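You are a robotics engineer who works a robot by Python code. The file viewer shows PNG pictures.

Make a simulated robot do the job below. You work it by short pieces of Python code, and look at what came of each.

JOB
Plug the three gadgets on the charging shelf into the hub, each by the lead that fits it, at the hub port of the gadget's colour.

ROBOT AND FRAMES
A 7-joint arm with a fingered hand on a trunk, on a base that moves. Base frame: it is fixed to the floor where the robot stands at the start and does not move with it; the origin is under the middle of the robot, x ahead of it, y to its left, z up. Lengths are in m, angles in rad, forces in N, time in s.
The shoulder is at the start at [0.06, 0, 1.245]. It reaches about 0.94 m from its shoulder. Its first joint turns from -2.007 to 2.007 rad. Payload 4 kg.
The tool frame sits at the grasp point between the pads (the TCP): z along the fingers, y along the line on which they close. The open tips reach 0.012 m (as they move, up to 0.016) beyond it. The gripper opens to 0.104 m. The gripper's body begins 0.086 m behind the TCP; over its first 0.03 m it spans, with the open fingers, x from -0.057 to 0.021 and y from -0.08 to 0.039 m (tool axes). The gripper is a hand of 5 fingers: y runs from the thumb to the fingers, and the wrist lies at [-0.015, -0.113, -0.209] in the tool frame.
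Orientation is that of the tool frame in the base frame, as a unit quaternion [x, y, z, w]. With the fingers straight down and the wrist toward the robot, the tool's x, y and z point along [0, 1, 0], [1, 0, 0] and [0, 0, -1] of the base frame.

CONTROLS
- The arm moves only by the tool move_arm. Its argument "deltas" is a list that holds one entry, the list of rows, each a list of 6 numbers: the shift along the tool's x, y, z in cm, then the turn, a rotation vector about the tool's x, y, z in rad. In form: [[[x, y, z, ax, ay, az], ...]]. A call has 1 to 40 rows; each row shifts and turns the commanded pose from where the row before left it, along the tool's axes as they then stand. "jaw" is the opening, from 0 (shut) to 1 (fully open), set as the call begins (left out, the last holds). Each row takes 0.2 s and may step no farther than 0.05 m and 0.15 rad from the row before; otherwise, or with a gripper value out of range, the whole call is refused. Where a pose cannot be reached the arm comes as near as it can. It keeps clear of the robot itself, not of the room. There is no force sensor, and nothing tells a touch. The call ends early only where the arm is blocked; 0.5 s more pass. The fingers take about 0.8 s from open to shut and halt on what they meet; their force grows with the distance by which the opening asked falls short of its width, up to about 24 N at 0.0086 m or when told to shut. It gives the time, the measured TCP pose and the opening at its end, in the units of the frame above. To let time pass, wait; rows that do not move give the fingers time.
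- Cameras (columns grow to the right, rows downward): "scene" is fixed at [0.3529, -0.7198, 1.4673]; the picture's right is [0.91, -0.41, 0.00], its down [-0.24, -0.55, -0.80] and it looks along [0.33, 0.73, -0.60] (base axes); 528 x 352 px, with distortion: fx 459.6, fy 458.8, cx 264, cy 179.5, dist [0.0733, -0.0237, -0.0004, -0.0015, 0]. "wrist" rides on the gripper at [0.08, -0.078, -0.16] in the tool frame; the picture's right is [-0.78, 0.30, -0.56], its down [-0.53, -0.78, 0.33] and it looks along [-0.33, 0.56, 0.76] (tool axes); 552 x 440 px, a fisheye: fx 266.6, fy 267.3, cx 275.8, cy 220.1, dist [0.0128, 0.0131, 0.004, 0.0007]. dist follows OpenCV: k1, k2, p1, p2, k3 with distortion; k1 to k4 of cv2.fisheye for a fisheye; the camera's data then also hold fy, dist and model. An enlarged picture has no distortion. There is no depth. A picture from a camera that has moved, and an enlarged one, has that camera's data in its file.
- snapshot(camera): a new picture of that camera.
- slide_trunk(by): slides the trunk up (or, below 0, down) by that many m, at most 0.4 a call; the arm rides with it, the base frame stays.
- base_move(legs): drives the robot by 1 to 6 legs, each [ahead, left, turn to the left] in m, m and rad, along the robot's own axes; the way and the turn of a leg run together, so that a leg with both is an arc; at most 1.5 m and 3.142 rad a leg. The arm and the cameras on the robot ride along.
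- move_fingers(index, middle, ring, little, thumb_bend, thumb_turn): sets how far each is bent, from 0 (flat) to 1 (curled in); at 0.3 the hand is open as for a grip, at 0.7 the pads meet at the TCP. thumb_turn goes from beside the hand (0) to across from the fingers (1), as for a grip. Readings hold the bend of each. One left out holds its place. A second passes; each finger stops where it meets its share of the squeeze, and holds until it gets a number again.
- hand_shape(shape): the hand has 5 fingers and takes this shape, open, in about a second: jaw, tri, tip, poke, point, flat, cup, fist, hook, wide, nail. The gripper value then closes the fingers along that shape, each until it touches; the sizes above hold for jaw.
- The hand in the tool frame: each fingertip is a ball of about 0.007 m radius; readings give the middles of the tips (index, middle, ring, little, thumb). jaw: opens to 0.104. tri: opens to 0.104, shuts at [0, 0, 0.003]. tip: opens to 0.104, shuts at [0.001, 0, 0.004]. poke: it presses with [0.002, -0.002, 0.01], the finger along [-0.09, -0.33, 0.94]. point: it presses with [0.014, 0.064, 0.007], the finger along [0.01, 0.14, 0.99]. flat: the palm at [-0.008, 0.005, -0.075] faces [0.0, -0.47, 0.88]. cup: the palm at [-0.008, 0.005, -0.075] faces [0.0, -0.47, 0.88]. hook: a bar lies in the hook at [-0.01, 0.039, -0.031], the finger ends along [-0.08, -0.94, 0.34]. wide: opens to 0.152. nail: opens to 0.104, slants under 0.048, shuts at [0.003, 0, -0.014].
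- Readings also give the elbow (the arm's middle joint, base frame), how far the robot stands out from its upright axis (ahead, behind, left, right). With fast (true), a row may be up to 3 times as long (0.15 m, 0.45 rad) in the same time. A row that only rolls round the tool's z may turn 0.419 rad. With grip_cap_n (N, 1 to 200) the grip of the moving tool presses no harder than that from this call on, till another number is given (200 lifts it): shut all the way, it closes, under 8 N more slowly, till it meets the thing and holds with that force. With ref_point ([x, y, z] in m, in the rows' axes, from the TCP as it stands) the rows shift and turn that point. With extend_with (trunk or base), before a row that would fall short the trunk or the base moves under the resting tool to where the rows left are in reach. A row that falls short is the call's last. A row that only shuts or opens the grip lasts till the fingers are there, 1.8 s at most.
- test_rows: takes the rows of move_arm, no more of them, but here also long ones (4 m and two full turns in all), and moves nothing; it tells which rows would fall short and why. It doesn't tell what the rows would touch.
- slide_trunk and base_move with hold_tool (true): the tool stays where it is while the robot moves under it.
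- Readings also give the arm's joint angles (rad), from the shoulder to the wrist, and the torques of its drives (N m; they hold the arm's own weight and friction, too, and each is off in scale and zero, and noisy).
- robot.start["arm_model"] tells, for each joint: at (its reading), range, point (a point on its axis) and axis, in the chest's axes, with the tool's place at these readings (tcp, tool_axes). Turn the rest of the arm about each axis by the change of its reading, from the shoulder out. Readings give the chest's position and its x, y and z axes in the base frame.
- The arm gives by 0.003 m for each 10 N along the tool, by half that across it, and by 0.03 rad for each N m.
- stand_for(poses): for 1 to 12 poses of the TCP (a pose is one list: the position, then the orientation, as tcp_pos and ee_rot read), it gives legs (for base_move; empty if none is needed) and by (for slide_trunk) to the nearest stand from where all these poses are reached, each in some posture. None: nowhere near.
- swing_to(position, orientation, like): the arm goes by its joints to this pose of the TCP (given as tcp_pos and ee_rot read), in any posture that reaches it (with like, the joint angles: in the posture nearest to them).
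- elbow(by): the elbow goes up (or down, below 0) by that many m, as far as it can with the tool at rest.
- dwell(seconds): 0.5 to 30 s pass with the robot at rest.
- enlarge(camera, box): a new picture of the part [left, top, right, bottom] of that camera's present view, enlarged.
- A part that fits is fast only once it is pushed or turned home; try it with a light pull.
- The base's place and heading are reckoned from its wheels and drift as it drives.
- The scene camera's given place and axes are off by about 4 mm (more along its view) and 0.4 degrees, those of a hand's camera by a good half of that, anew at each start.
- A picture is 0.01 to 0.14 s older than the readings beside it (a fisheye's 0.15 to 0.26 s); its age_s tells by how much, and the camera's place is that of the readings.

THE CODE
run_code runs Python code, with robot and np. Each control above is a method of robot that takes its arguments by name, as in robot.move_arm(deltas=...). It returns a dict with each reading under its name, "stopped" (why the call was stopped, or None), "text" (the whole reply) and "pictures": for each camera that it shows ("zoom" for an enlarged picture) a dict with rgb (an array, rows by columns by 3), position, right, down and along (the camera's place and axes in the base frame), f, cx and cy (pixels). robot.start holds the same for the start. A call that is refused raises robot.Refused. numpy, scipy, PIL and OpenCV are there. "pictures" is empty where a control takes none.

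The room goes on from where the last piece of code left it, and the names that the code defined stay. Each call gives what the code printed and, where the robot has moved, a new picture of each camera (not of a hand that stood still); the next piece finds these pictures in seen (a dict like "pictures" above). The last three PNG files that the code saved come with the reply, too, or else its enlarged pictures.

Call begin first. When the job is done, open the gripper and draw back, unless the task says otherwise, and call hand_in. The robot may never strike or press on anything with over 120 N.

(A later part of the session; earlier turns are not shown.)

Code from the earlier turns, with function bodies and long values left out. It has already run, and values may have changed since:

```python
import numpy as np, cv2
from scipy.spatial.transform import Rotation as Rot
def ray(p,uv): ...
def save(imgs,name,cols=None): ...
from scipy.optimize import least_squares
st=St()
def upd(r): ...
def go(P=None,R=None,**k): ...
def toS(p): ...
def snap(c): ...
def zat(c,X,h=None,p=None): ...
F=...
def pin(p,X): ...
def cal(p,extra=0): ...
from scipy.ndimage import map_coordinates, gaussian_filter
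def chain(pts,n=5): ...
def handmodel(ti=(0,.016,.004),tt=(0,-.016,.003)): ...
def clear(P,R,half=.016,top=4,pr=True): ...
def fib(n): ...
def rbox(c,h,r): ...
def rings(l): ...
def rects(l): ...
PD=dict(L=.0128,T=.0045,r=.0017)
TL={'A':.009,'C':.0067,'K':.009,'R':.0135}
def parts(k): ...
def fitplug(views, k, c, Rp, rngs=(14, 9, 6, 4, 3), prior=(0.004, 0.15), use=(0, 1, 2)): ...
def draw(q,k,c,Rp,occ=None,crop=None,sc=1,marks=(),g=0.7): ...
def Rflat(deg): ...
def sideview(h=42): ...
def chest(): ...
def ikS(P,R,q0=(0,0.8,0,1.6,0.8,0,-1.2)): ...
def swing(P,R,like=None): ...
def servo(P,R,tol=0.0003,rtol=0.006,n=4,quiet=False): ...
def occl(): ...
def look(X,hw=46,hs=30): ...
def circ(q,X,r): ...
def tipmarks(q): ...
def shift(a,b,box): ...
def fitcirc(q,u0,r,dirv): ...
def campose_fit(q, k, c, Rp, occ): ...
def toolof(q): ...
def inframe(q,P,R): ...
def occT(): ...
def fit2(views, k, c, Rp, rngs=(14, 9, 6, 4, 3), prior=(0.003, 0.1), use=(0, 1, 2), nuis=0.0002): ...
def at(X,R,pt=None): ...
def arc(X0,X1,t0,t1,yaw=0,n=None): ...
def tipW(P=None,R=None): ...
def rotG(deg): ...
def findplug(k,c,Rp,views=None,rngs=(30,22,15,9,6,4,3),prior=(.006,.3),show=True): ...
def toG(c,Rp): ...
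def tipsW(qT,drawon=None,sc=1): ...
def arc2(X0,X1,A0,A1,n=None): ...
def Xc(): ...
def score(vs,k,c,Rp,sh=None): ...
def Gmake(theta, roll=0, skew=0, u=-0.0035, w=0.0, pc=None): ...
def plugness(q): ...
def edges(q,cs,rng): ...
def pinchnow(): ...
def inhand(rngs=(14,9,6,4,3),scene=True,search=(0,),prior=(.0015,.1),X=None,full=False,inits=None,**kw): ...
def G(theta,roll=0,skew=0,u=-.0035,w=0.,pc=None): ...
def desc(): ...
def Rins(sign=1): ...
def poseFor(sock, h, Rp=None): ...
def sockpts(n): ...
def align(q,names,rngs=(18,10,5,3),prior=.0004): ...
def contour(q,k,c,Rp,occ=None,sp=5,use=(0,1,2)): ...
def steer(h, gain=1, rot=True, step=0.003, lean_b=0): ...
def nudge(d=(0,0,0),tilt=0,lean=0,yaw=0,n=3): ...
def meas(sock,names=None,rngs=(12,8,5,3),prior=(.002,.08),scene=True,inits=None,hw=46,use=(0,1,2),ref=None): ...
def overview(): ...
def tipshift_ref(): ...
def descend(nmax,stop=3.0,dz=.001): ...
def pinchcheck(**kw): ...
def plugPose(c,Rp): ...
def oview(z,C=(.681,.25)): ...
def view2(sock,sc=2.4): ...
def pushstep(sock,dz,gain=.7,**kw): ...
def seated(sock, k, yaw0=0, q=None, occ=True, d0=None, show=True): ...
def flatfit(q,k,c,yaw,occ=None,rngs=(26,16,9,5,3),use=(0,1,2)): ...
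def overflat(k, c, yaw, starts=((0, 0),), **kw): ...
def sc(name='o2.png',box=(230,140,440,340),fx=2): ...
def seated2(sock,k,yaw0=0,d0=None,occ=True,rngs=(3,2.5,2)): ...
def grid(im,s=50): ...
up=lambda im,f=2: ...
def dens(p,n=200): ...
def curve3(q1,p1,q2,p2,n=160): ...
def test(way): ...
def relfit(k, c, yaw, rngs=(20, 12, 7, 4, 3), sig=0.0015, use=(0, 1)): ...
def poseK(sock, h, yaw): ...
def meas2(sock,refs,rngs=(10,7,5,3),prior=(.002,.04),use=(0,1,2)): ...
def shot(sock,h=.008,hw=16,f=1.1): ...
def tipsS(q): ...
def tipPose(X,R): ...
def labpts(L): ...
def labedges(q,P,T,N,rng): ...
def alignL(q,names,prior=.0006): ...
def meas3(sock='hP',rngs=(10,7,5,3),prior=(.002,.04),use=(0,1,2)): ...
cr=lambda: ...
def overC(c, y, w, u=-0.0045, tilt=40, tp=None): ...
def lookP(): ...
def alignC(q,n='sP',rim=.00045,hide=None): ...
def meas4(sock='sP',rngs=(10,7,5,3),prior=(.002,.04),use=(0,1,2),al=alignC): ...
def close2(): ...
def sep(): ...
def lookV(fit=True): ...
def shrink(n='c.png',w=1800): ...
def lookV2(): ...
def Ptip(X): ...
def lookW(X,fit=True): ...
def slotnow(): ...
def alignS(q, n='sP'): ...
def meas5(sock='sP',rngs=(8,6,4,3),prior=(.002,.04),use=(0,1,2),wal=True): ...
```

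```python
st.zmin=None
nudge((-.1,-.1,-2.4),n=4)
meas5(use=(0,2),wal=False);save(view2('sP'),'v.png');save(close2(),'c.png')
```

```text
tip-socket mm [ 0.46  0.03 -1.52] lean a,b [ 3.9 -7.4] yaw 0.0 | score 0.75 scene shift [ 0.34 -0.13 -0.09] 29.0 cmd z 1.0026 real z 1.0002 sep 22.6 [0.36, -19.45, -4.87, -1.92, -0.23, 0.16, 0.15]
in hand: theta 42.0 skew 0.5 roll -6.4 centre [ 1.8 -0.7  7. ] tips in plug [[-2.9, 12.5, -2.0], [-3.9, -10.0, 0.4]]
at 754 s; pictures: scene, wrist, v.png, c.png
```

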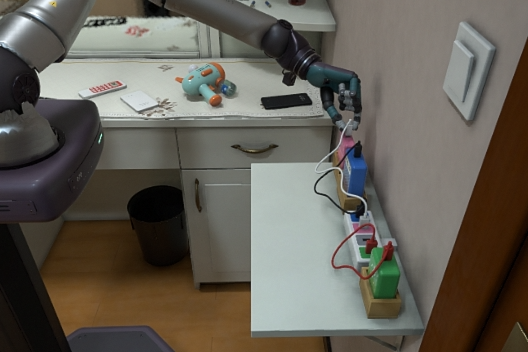

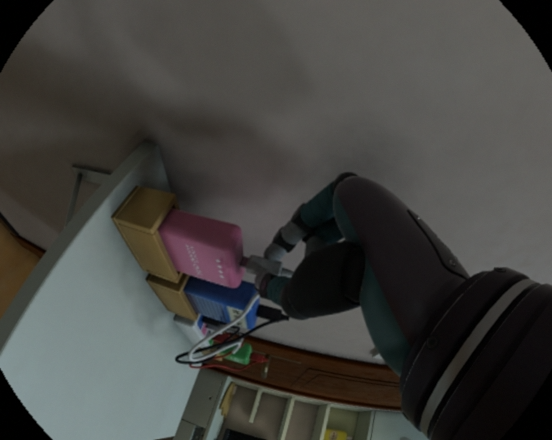

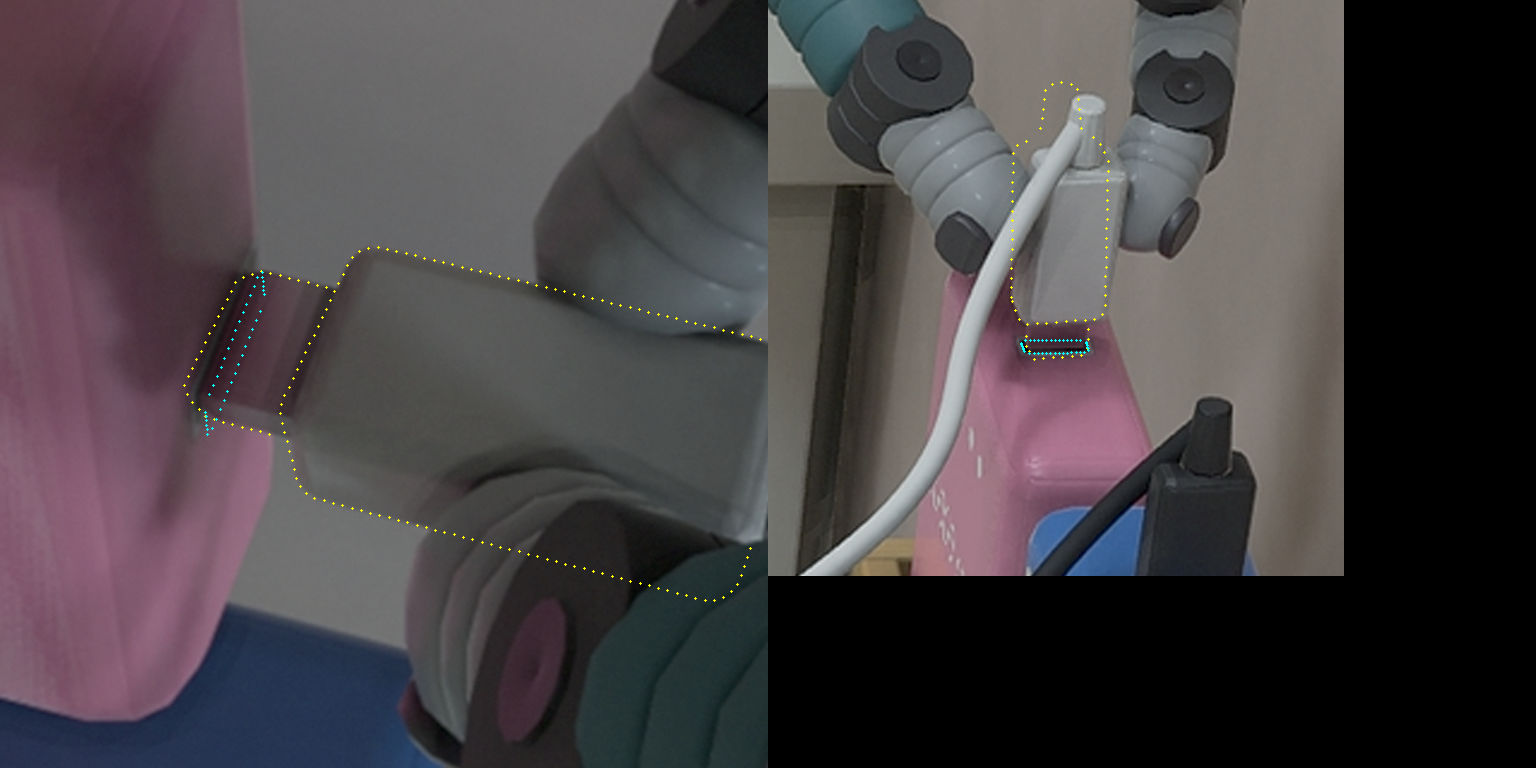

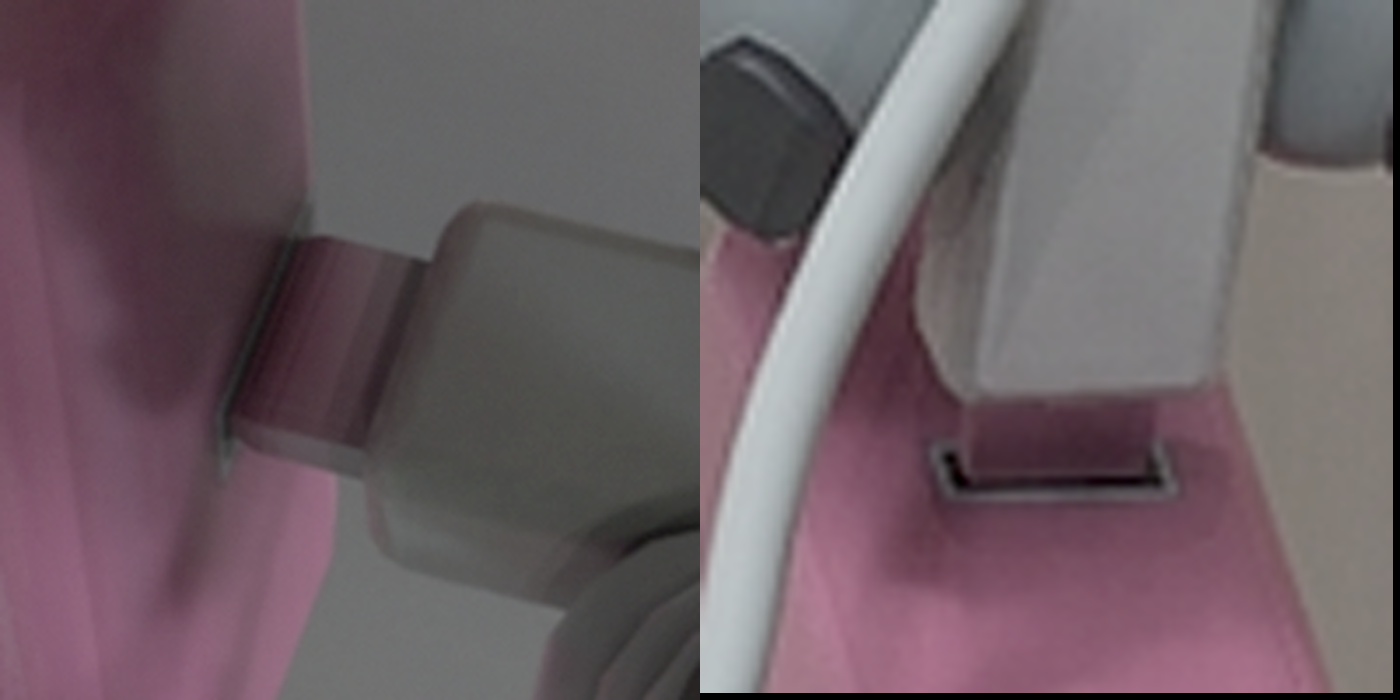

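```python
def meas6(d0=(1,2,3),lean0=None,new=True):
    if new:
        upd(robot.dwell(seconds=.5));X=F['sP']+[0,0,.008];qw=cal(zat('wrist',st.P+st.R@np.array([.012,0,.014]),46));qs=cal(zat('scene',X,30));st.raw=(qw,qs)
    qw,qs=st.raw;qs,xs,ns=alignS(qs);P,R=toolof(qw);o=occT();o=np.c_[P+o[:,:3]@R.T,o[:,3]];Lt=.0195
    def pose(x):
        Rp=Rot.from_rotvec([x[1],-x[2],x[3]]).as_matrix()@Rins(st.sign);return F['sP']+[x[4],x[5],0]+Rp[:,0]*(x[0]-Lt),Rp
    best=None;l0=np.zeros(2) if lean0 is None else np.radians(lean0)
    for d in d0:
      for lb in (-.05,0,.05):
        x=np.r_[d/1000,l0[1]+lb,l0[0],0,0,0,0,0,0];c,Rp=pose(x)
        # wrist shift from the in-hand pose
        x[6:]=(P+R@st.g0)-c;x0=x.copy();x0[1:3]=l0[::-1]
        for rng in (6,4,3,2.5):
            c,Rp=pose(x);data=[]
            for q,fr in((qw,1),(qs,0)):
                cs=contour(q,'C',c+fr*x[6:],Rp,o,use=(0,2));e,wt=edges(q,cs,rng*(1 if fr else .6)+.5);data.append((q,fr,np.array([s[0] for s in cs]),np.array([s[2] for s in cs]),e,wt))
            def f(x):
                c,Rp=pose(x);r=np.concatenate([((pin(q,c+fr*x[6:]+p3@Rp.T)-e)*nn).sum(1)*wt for q,fr,p3,nn,e,wt in data])
                return np.r_[np.sign(r)*np.sqrt(np.log1p(r*r)),(x-x0)/[.003,.08,.08,.02,.0001,.0001,.001,.001,.001]]
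            x=least_squares(f,x,x_scale=[1e-3,.03,.03,.03,1e-3,1e-3,1e-3,1e-3,1e-3]).x
        c,Rp=pose(x);s=score([(qw,o,1),(qs,o,0)],'C',c,Rp,[x[6:],np.zeros(3)])
        if best is None or s>best[0]: best=(s,x)
    s,x=best;c,Rp=pose(x);qw=dict(qw);qw['position']=qw['position']-x[6:];st.g0=R.T@(c+x[6:]-P);st.gc=st.g0.copy();st.gR=R.T@Rp;st.wc,st.wR=c,Rp;st.vsW=[qw,qs]
    print(f'depth {1000*x[0]:.2f} lean a {np.degrees(x[2]):.1f} b {np.degrees(x[1]):.1f} yaw {np.degrees(x[3]):.1f} off {(1000*x[4:6]).round(2)} score {s:.2f} slot shift {(-1000*xs).round(1)} cmd z {st.cP[2]:.4f} real z {P[2]:.4f} sep {sep()}',st.r['joint torques']);desc()
st.g0=np.array([.0015,-.0002,.0083])
meas6(d0=(.7,1.5));save(view2('sP'),'v.png')
```

```text
depth 1.06 lean a -0.4 b -0.3 yaw 0.2 off [-0.09  0.03] score 0.72 slot shift [-0.3  0.1  0.1] cmd z 1.0026 real z 1.0002 sep 22.6 [0.56, -19.54, -4.72, -1.93, -0.24, 0.17, 0.15]
in hand: theta 34.4 skew -3.0 roll -6.2 centre [ 2.1 -0.8  7.1] tips in plug [[-3.8, 12.3, -2.2], [-3.4, -10.2, -0.0]]
at 755 s; pictures: scene, wrist, v.png
```

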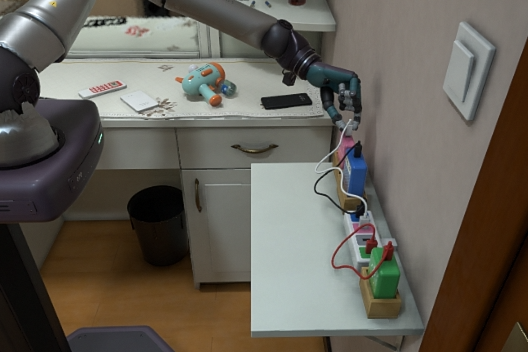

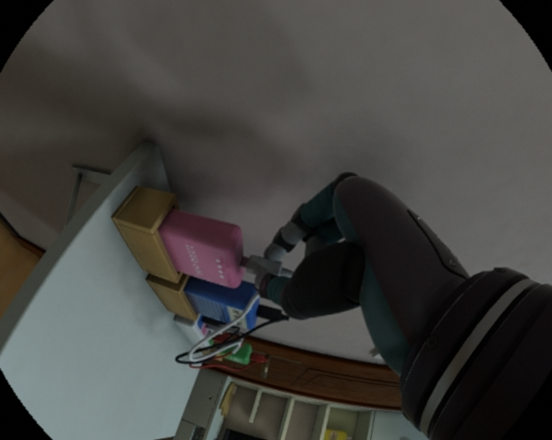

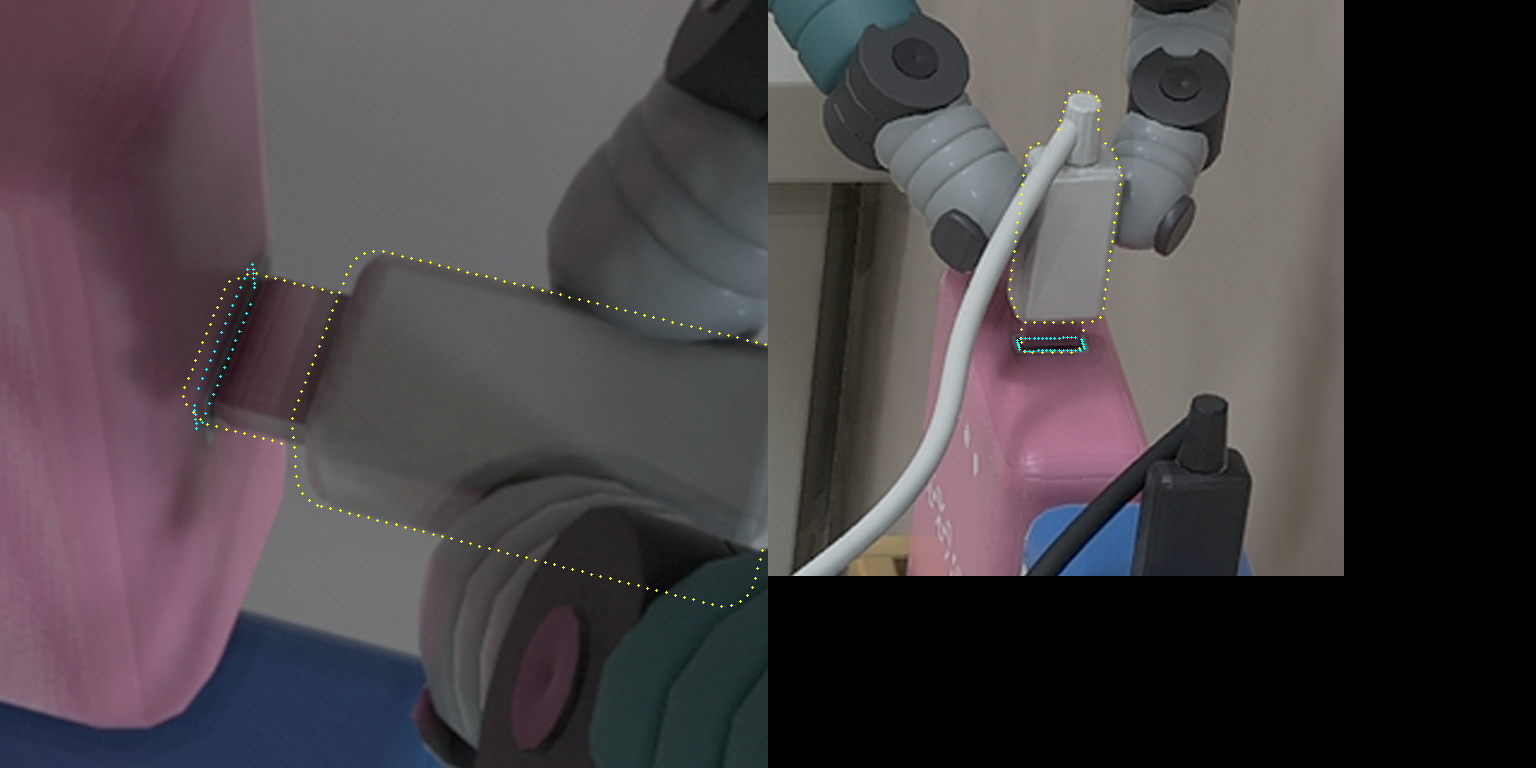

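```python
go(st.cP,st.cR,cap=10,quiet=True)
nudge((-.15,.15,-2.0),n=4)
st.g0=np.array([.001,-.0005,.0075])
meas6(d0=(1,2,3));save(view2('sP'),'v.png');save(close2(),'c.png')
```

```text
depth 1.15 lean a -2.4 b -1.2 yaw 0.2 off [-0.1   0.03] score 0.83 slot shift [-0.4  0.1  0.1] cmd z 1.0006 real z 0.9980 sep 22.4 [0.7, -19.48, -4.44, -1.71, -0.14, 0.22, 0.15]
in hand: theta 35.1 skew -5.1 roll -6.0 centre [0.4 0.2 8. ] tips in plug [[-3.3, 11.1, -3.7], [-4.2, -11.1, -1.1]]
at 757 s; pictures: scene, wrist, v.png, c.png
```

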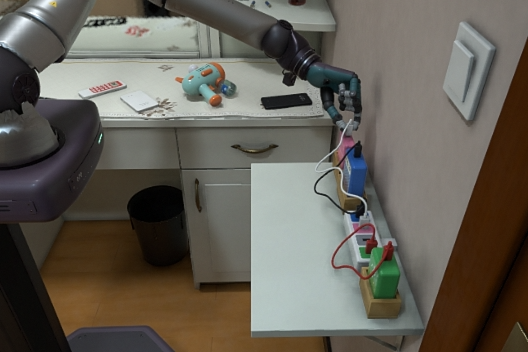

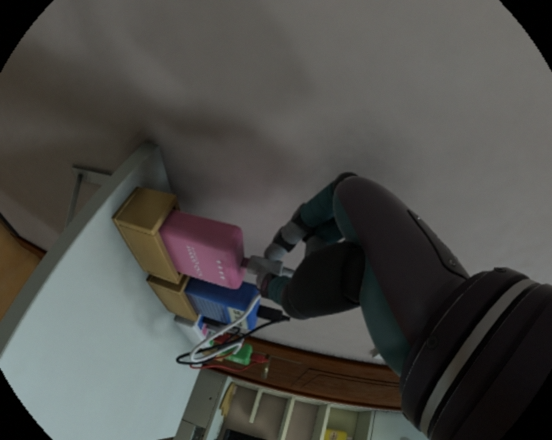

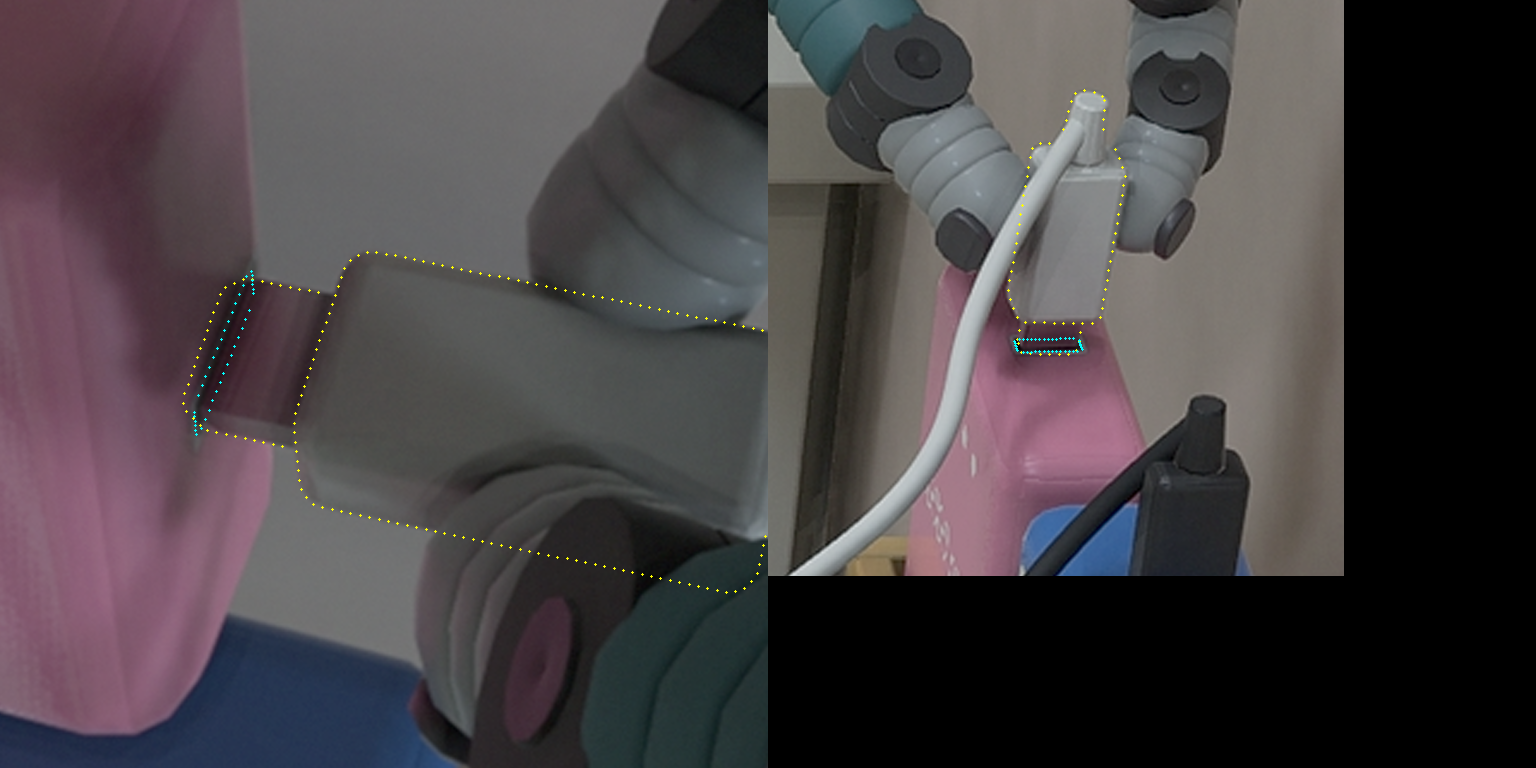

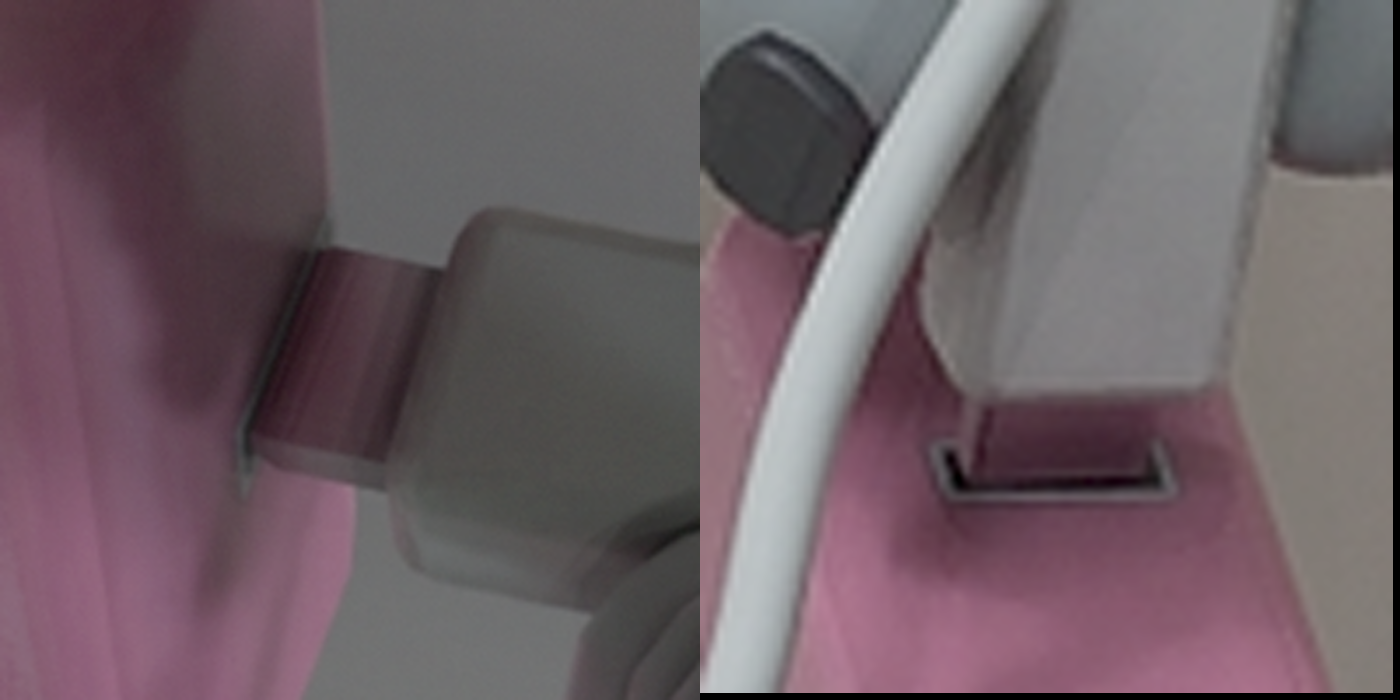

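```python
nudge((-1.0,-.3,-1.5),n=4)
meas6(d0=(1,2,3),lean0=(-1,0));save(view2('sP'),'v.png');save(close2(),'c.png')
```

```text
depth 1.80 lean a -3.8 b -0.2 yaw -0.0 off [-0.06  0.02] score 0.69 slot shift [-1.8  0.4  0. ] cmd z 0.9991 real z 0.9965 sep 22.0 [0.75, -18.52, -3.62, -1.1, 0.27, 0.21, 0.17]
in hand: theta 34.0 skew -6.4 roll -6.3 centre [0.6 0.1 7.3] tips in plug [[-3.3, 11.2, -3.2], [-3.9, -10.7, -1.1]]
at 758 s; pictures: scene, wrist, v.png, c.png
```

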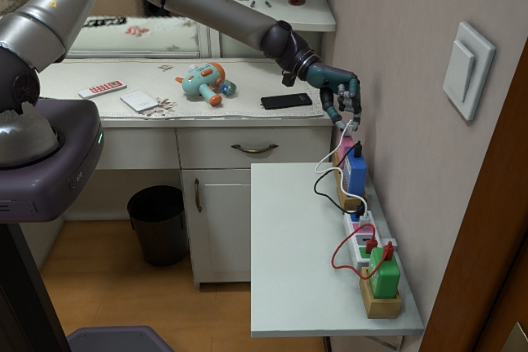

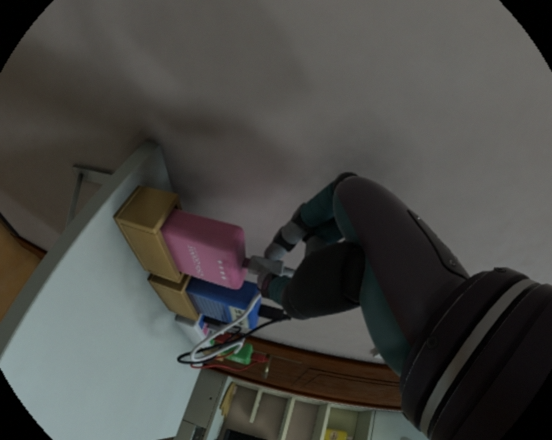

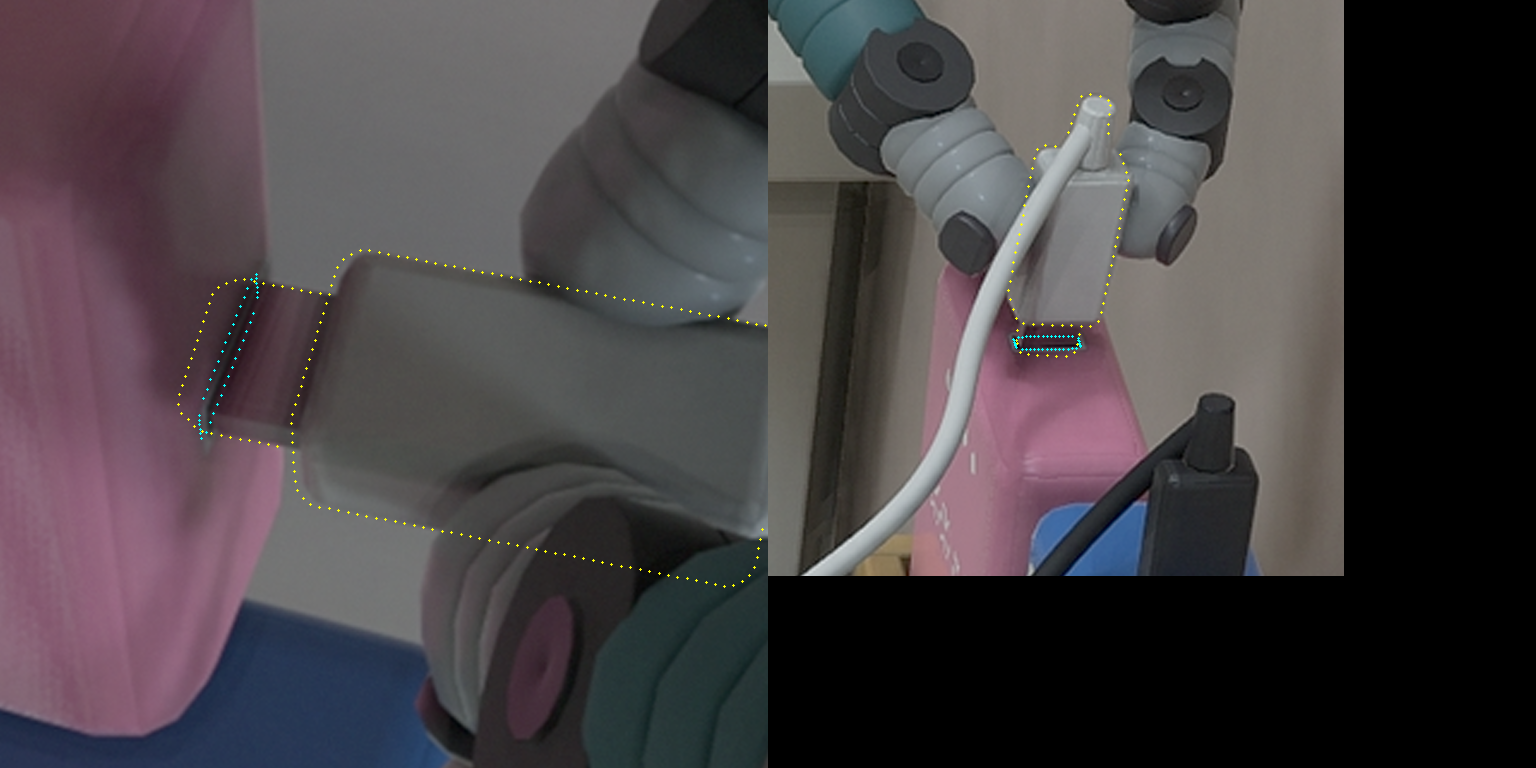

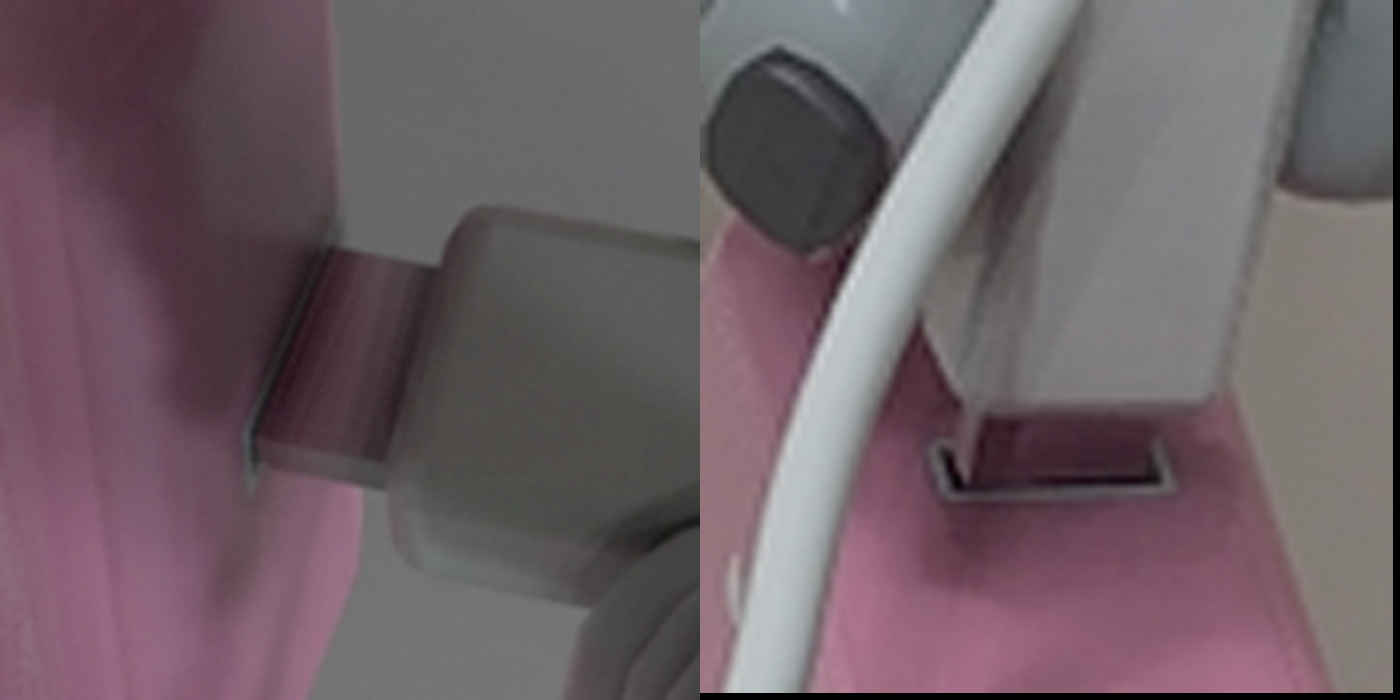

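```python
nudge((-.2,0,-1.0),lean=4,n=5)
meas6(d0=(1.5,2.5,3.5),lean0=(-1,0));save(view2('sP'),'v.png');save(close2(),'c.png')
```

```text
depth 2.15 lean a 0.9 b -1.5 yaw 0.5 off [-0.05  0.02] score 0.76 slot shift [-0.5  0.2  0.1] cmd z 0.9980 real z 0.9968 sep 22.0 [0.57, -18.64, -4.44, -0.99, 0.05, 0.25, 0.14]
in hand: theta 35.4 skew -5.9 roll -6.2 centre [-0.   0.5  7.8] tips in plug [[-3.0, 10.8, -3.8], [-3.8, -11.1, -1.7]]
at 760 s; pictures: scene, wrist, v.png, c.png
```

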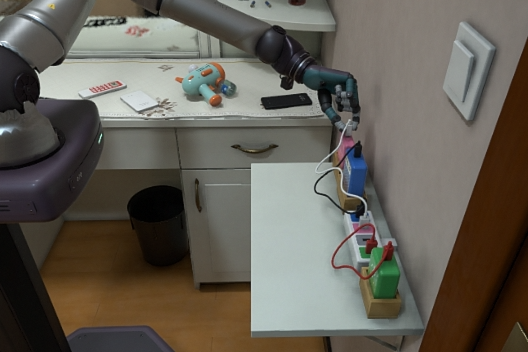

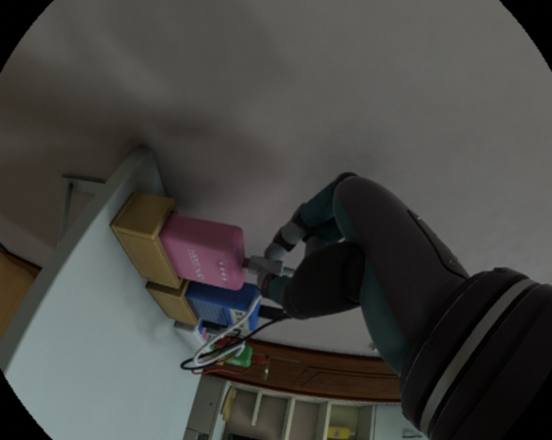

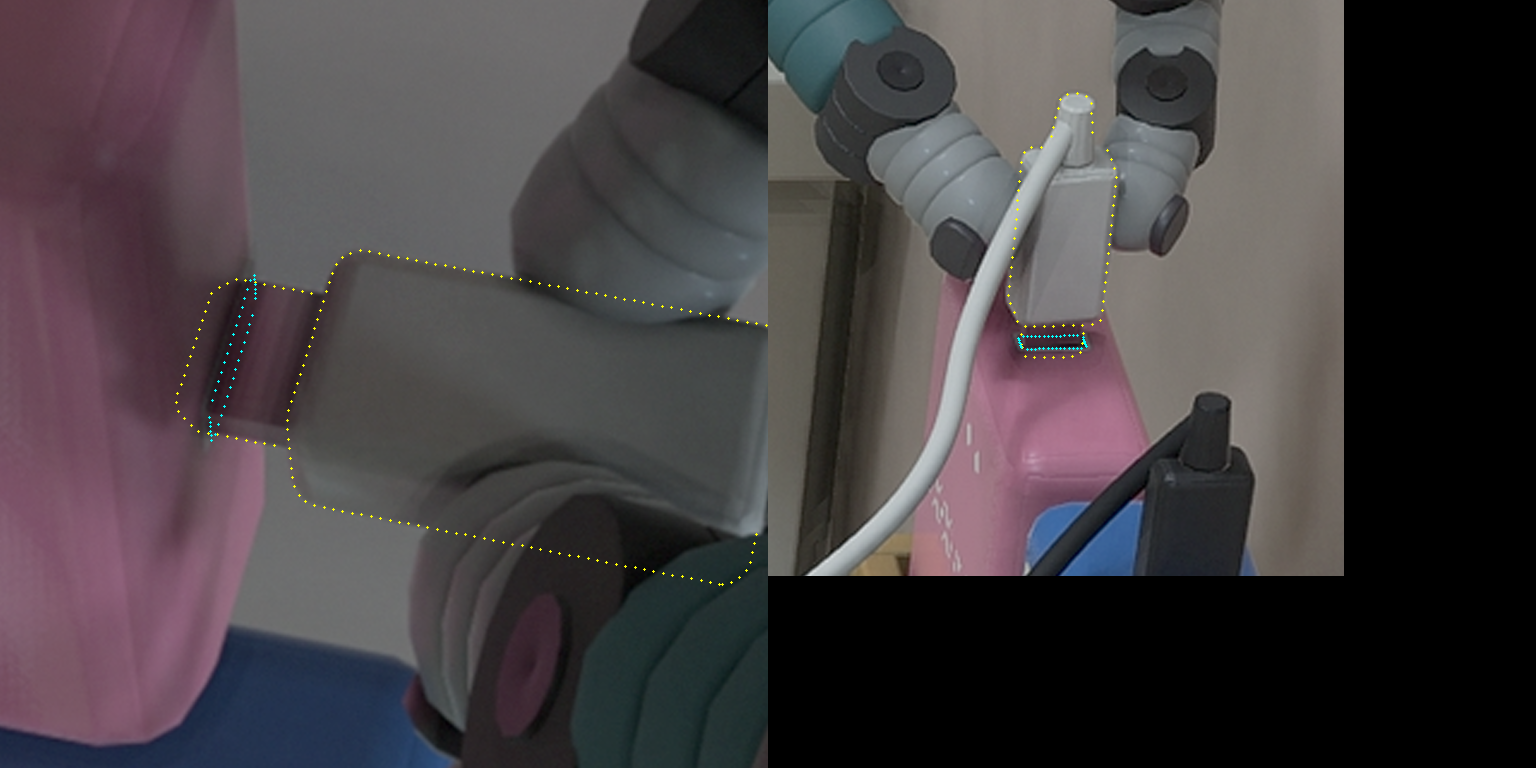

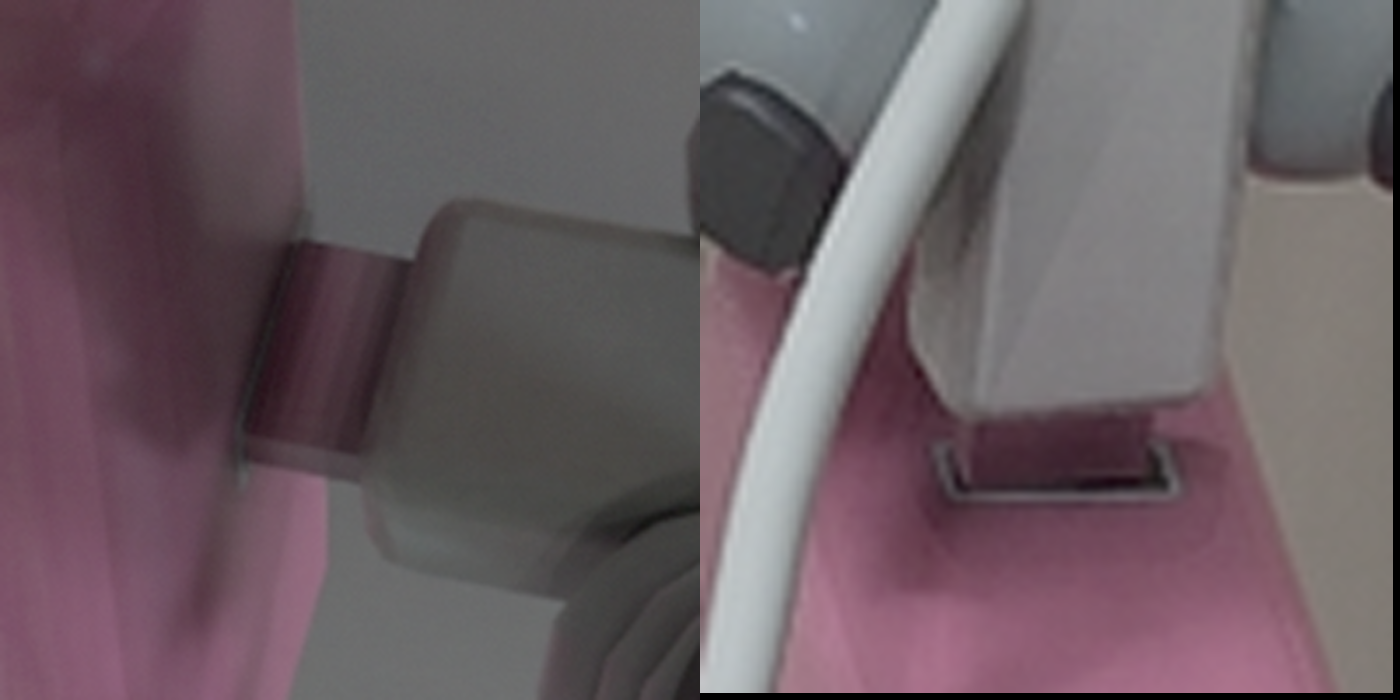

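```python
nudge((-.2,-.2,-2.5),lean=.7,n=5)
meas6(d0=(2,3,4,5),lean0=(0,0));save(view2('sP'),'v.png');save(close2(),'c.png')
```

```text
depth 2.75 lean a -0.9 b -1.8 yaw 0.2 off [-0.1   0.03] score 0.66 slot shift [-0.8  0.2  0. ] cmd z 0.9955 real z 0.9954 sep 22.5 [0.67, -17.13, -2.96, -0.32, 0.79, 0.17, 0.21]
in hand: theta 35.4 skew -8.7 roll -6.5 centre [0.1 0.5 7.2] tips in plug [[-3.3, 10.7, -3.3], [-3.5, -11.6, -0.8]]
at 762 s; pictures: scene, wrist, v.png, c.png
```

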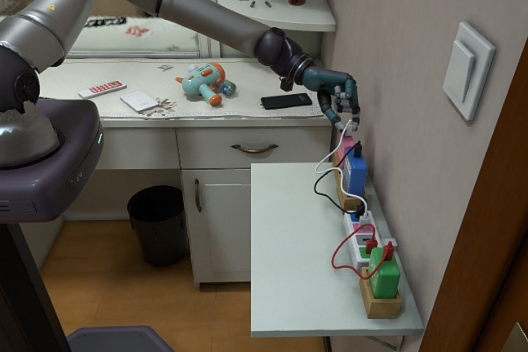

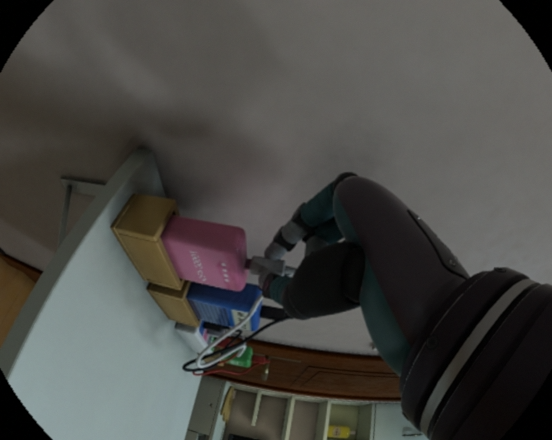

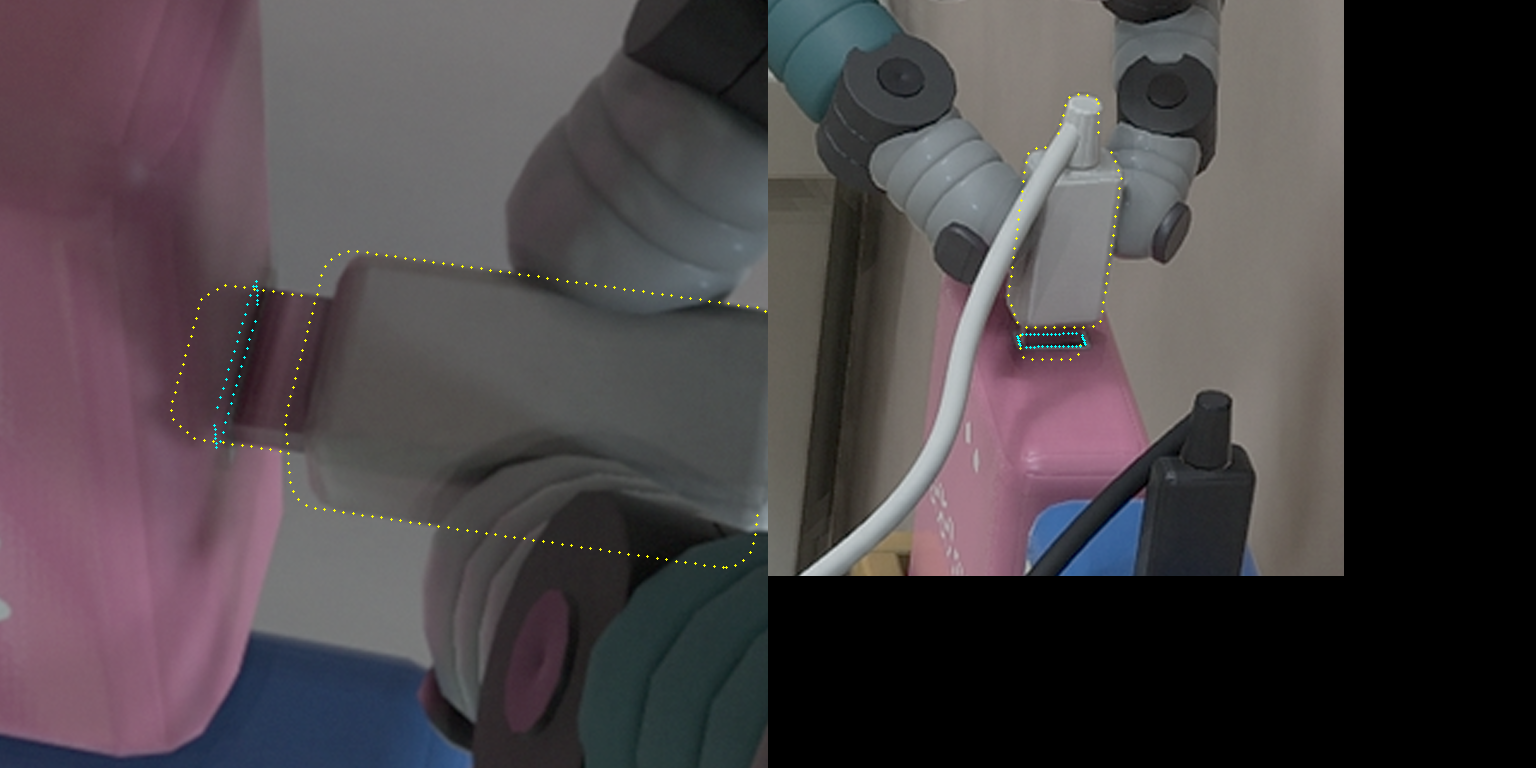

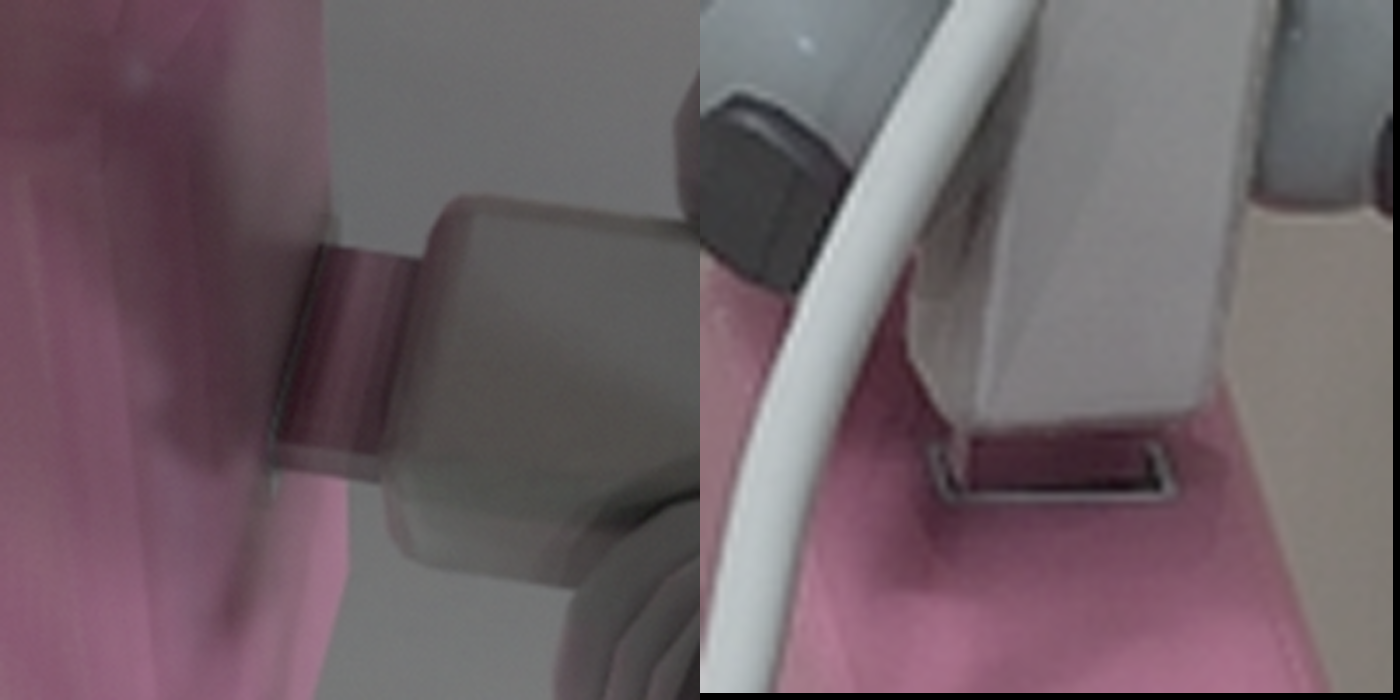

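```python
go(st.cP,st.cR,cap=11,quiet=True)
nudge((-.1,-.2,-2.5),lean=1.5,n=5)
st.g0=np.array([-.0006,.0005,.007])
meas6(d0=(3,4,5,6.5),lean0=(0,0));save(view2('sP'),'v.png');save(close2(),'c.png')
```

```text
depth 2.86 lean a -2.3 b -3.4 yaw 0.1 off [-0.1   0.03] score 0.69 slot shift [-0.5  0.2  0.1] cmd z 0.9930 real z 0.9937 sep 23.9 [0.9, -16.62, -2.33, -0.45, 1.06, -0.08, 0.26]
in hand: theta 36.7 skew -11.7 roll -6.3 centre [-0.8  1.1  7.4] tips in plug [[-2.9, 12.1, -4.5], [-1.8, -11.4, -0.2]]
at 764 s; pictures: scene, wrist, v.png, c.png
```

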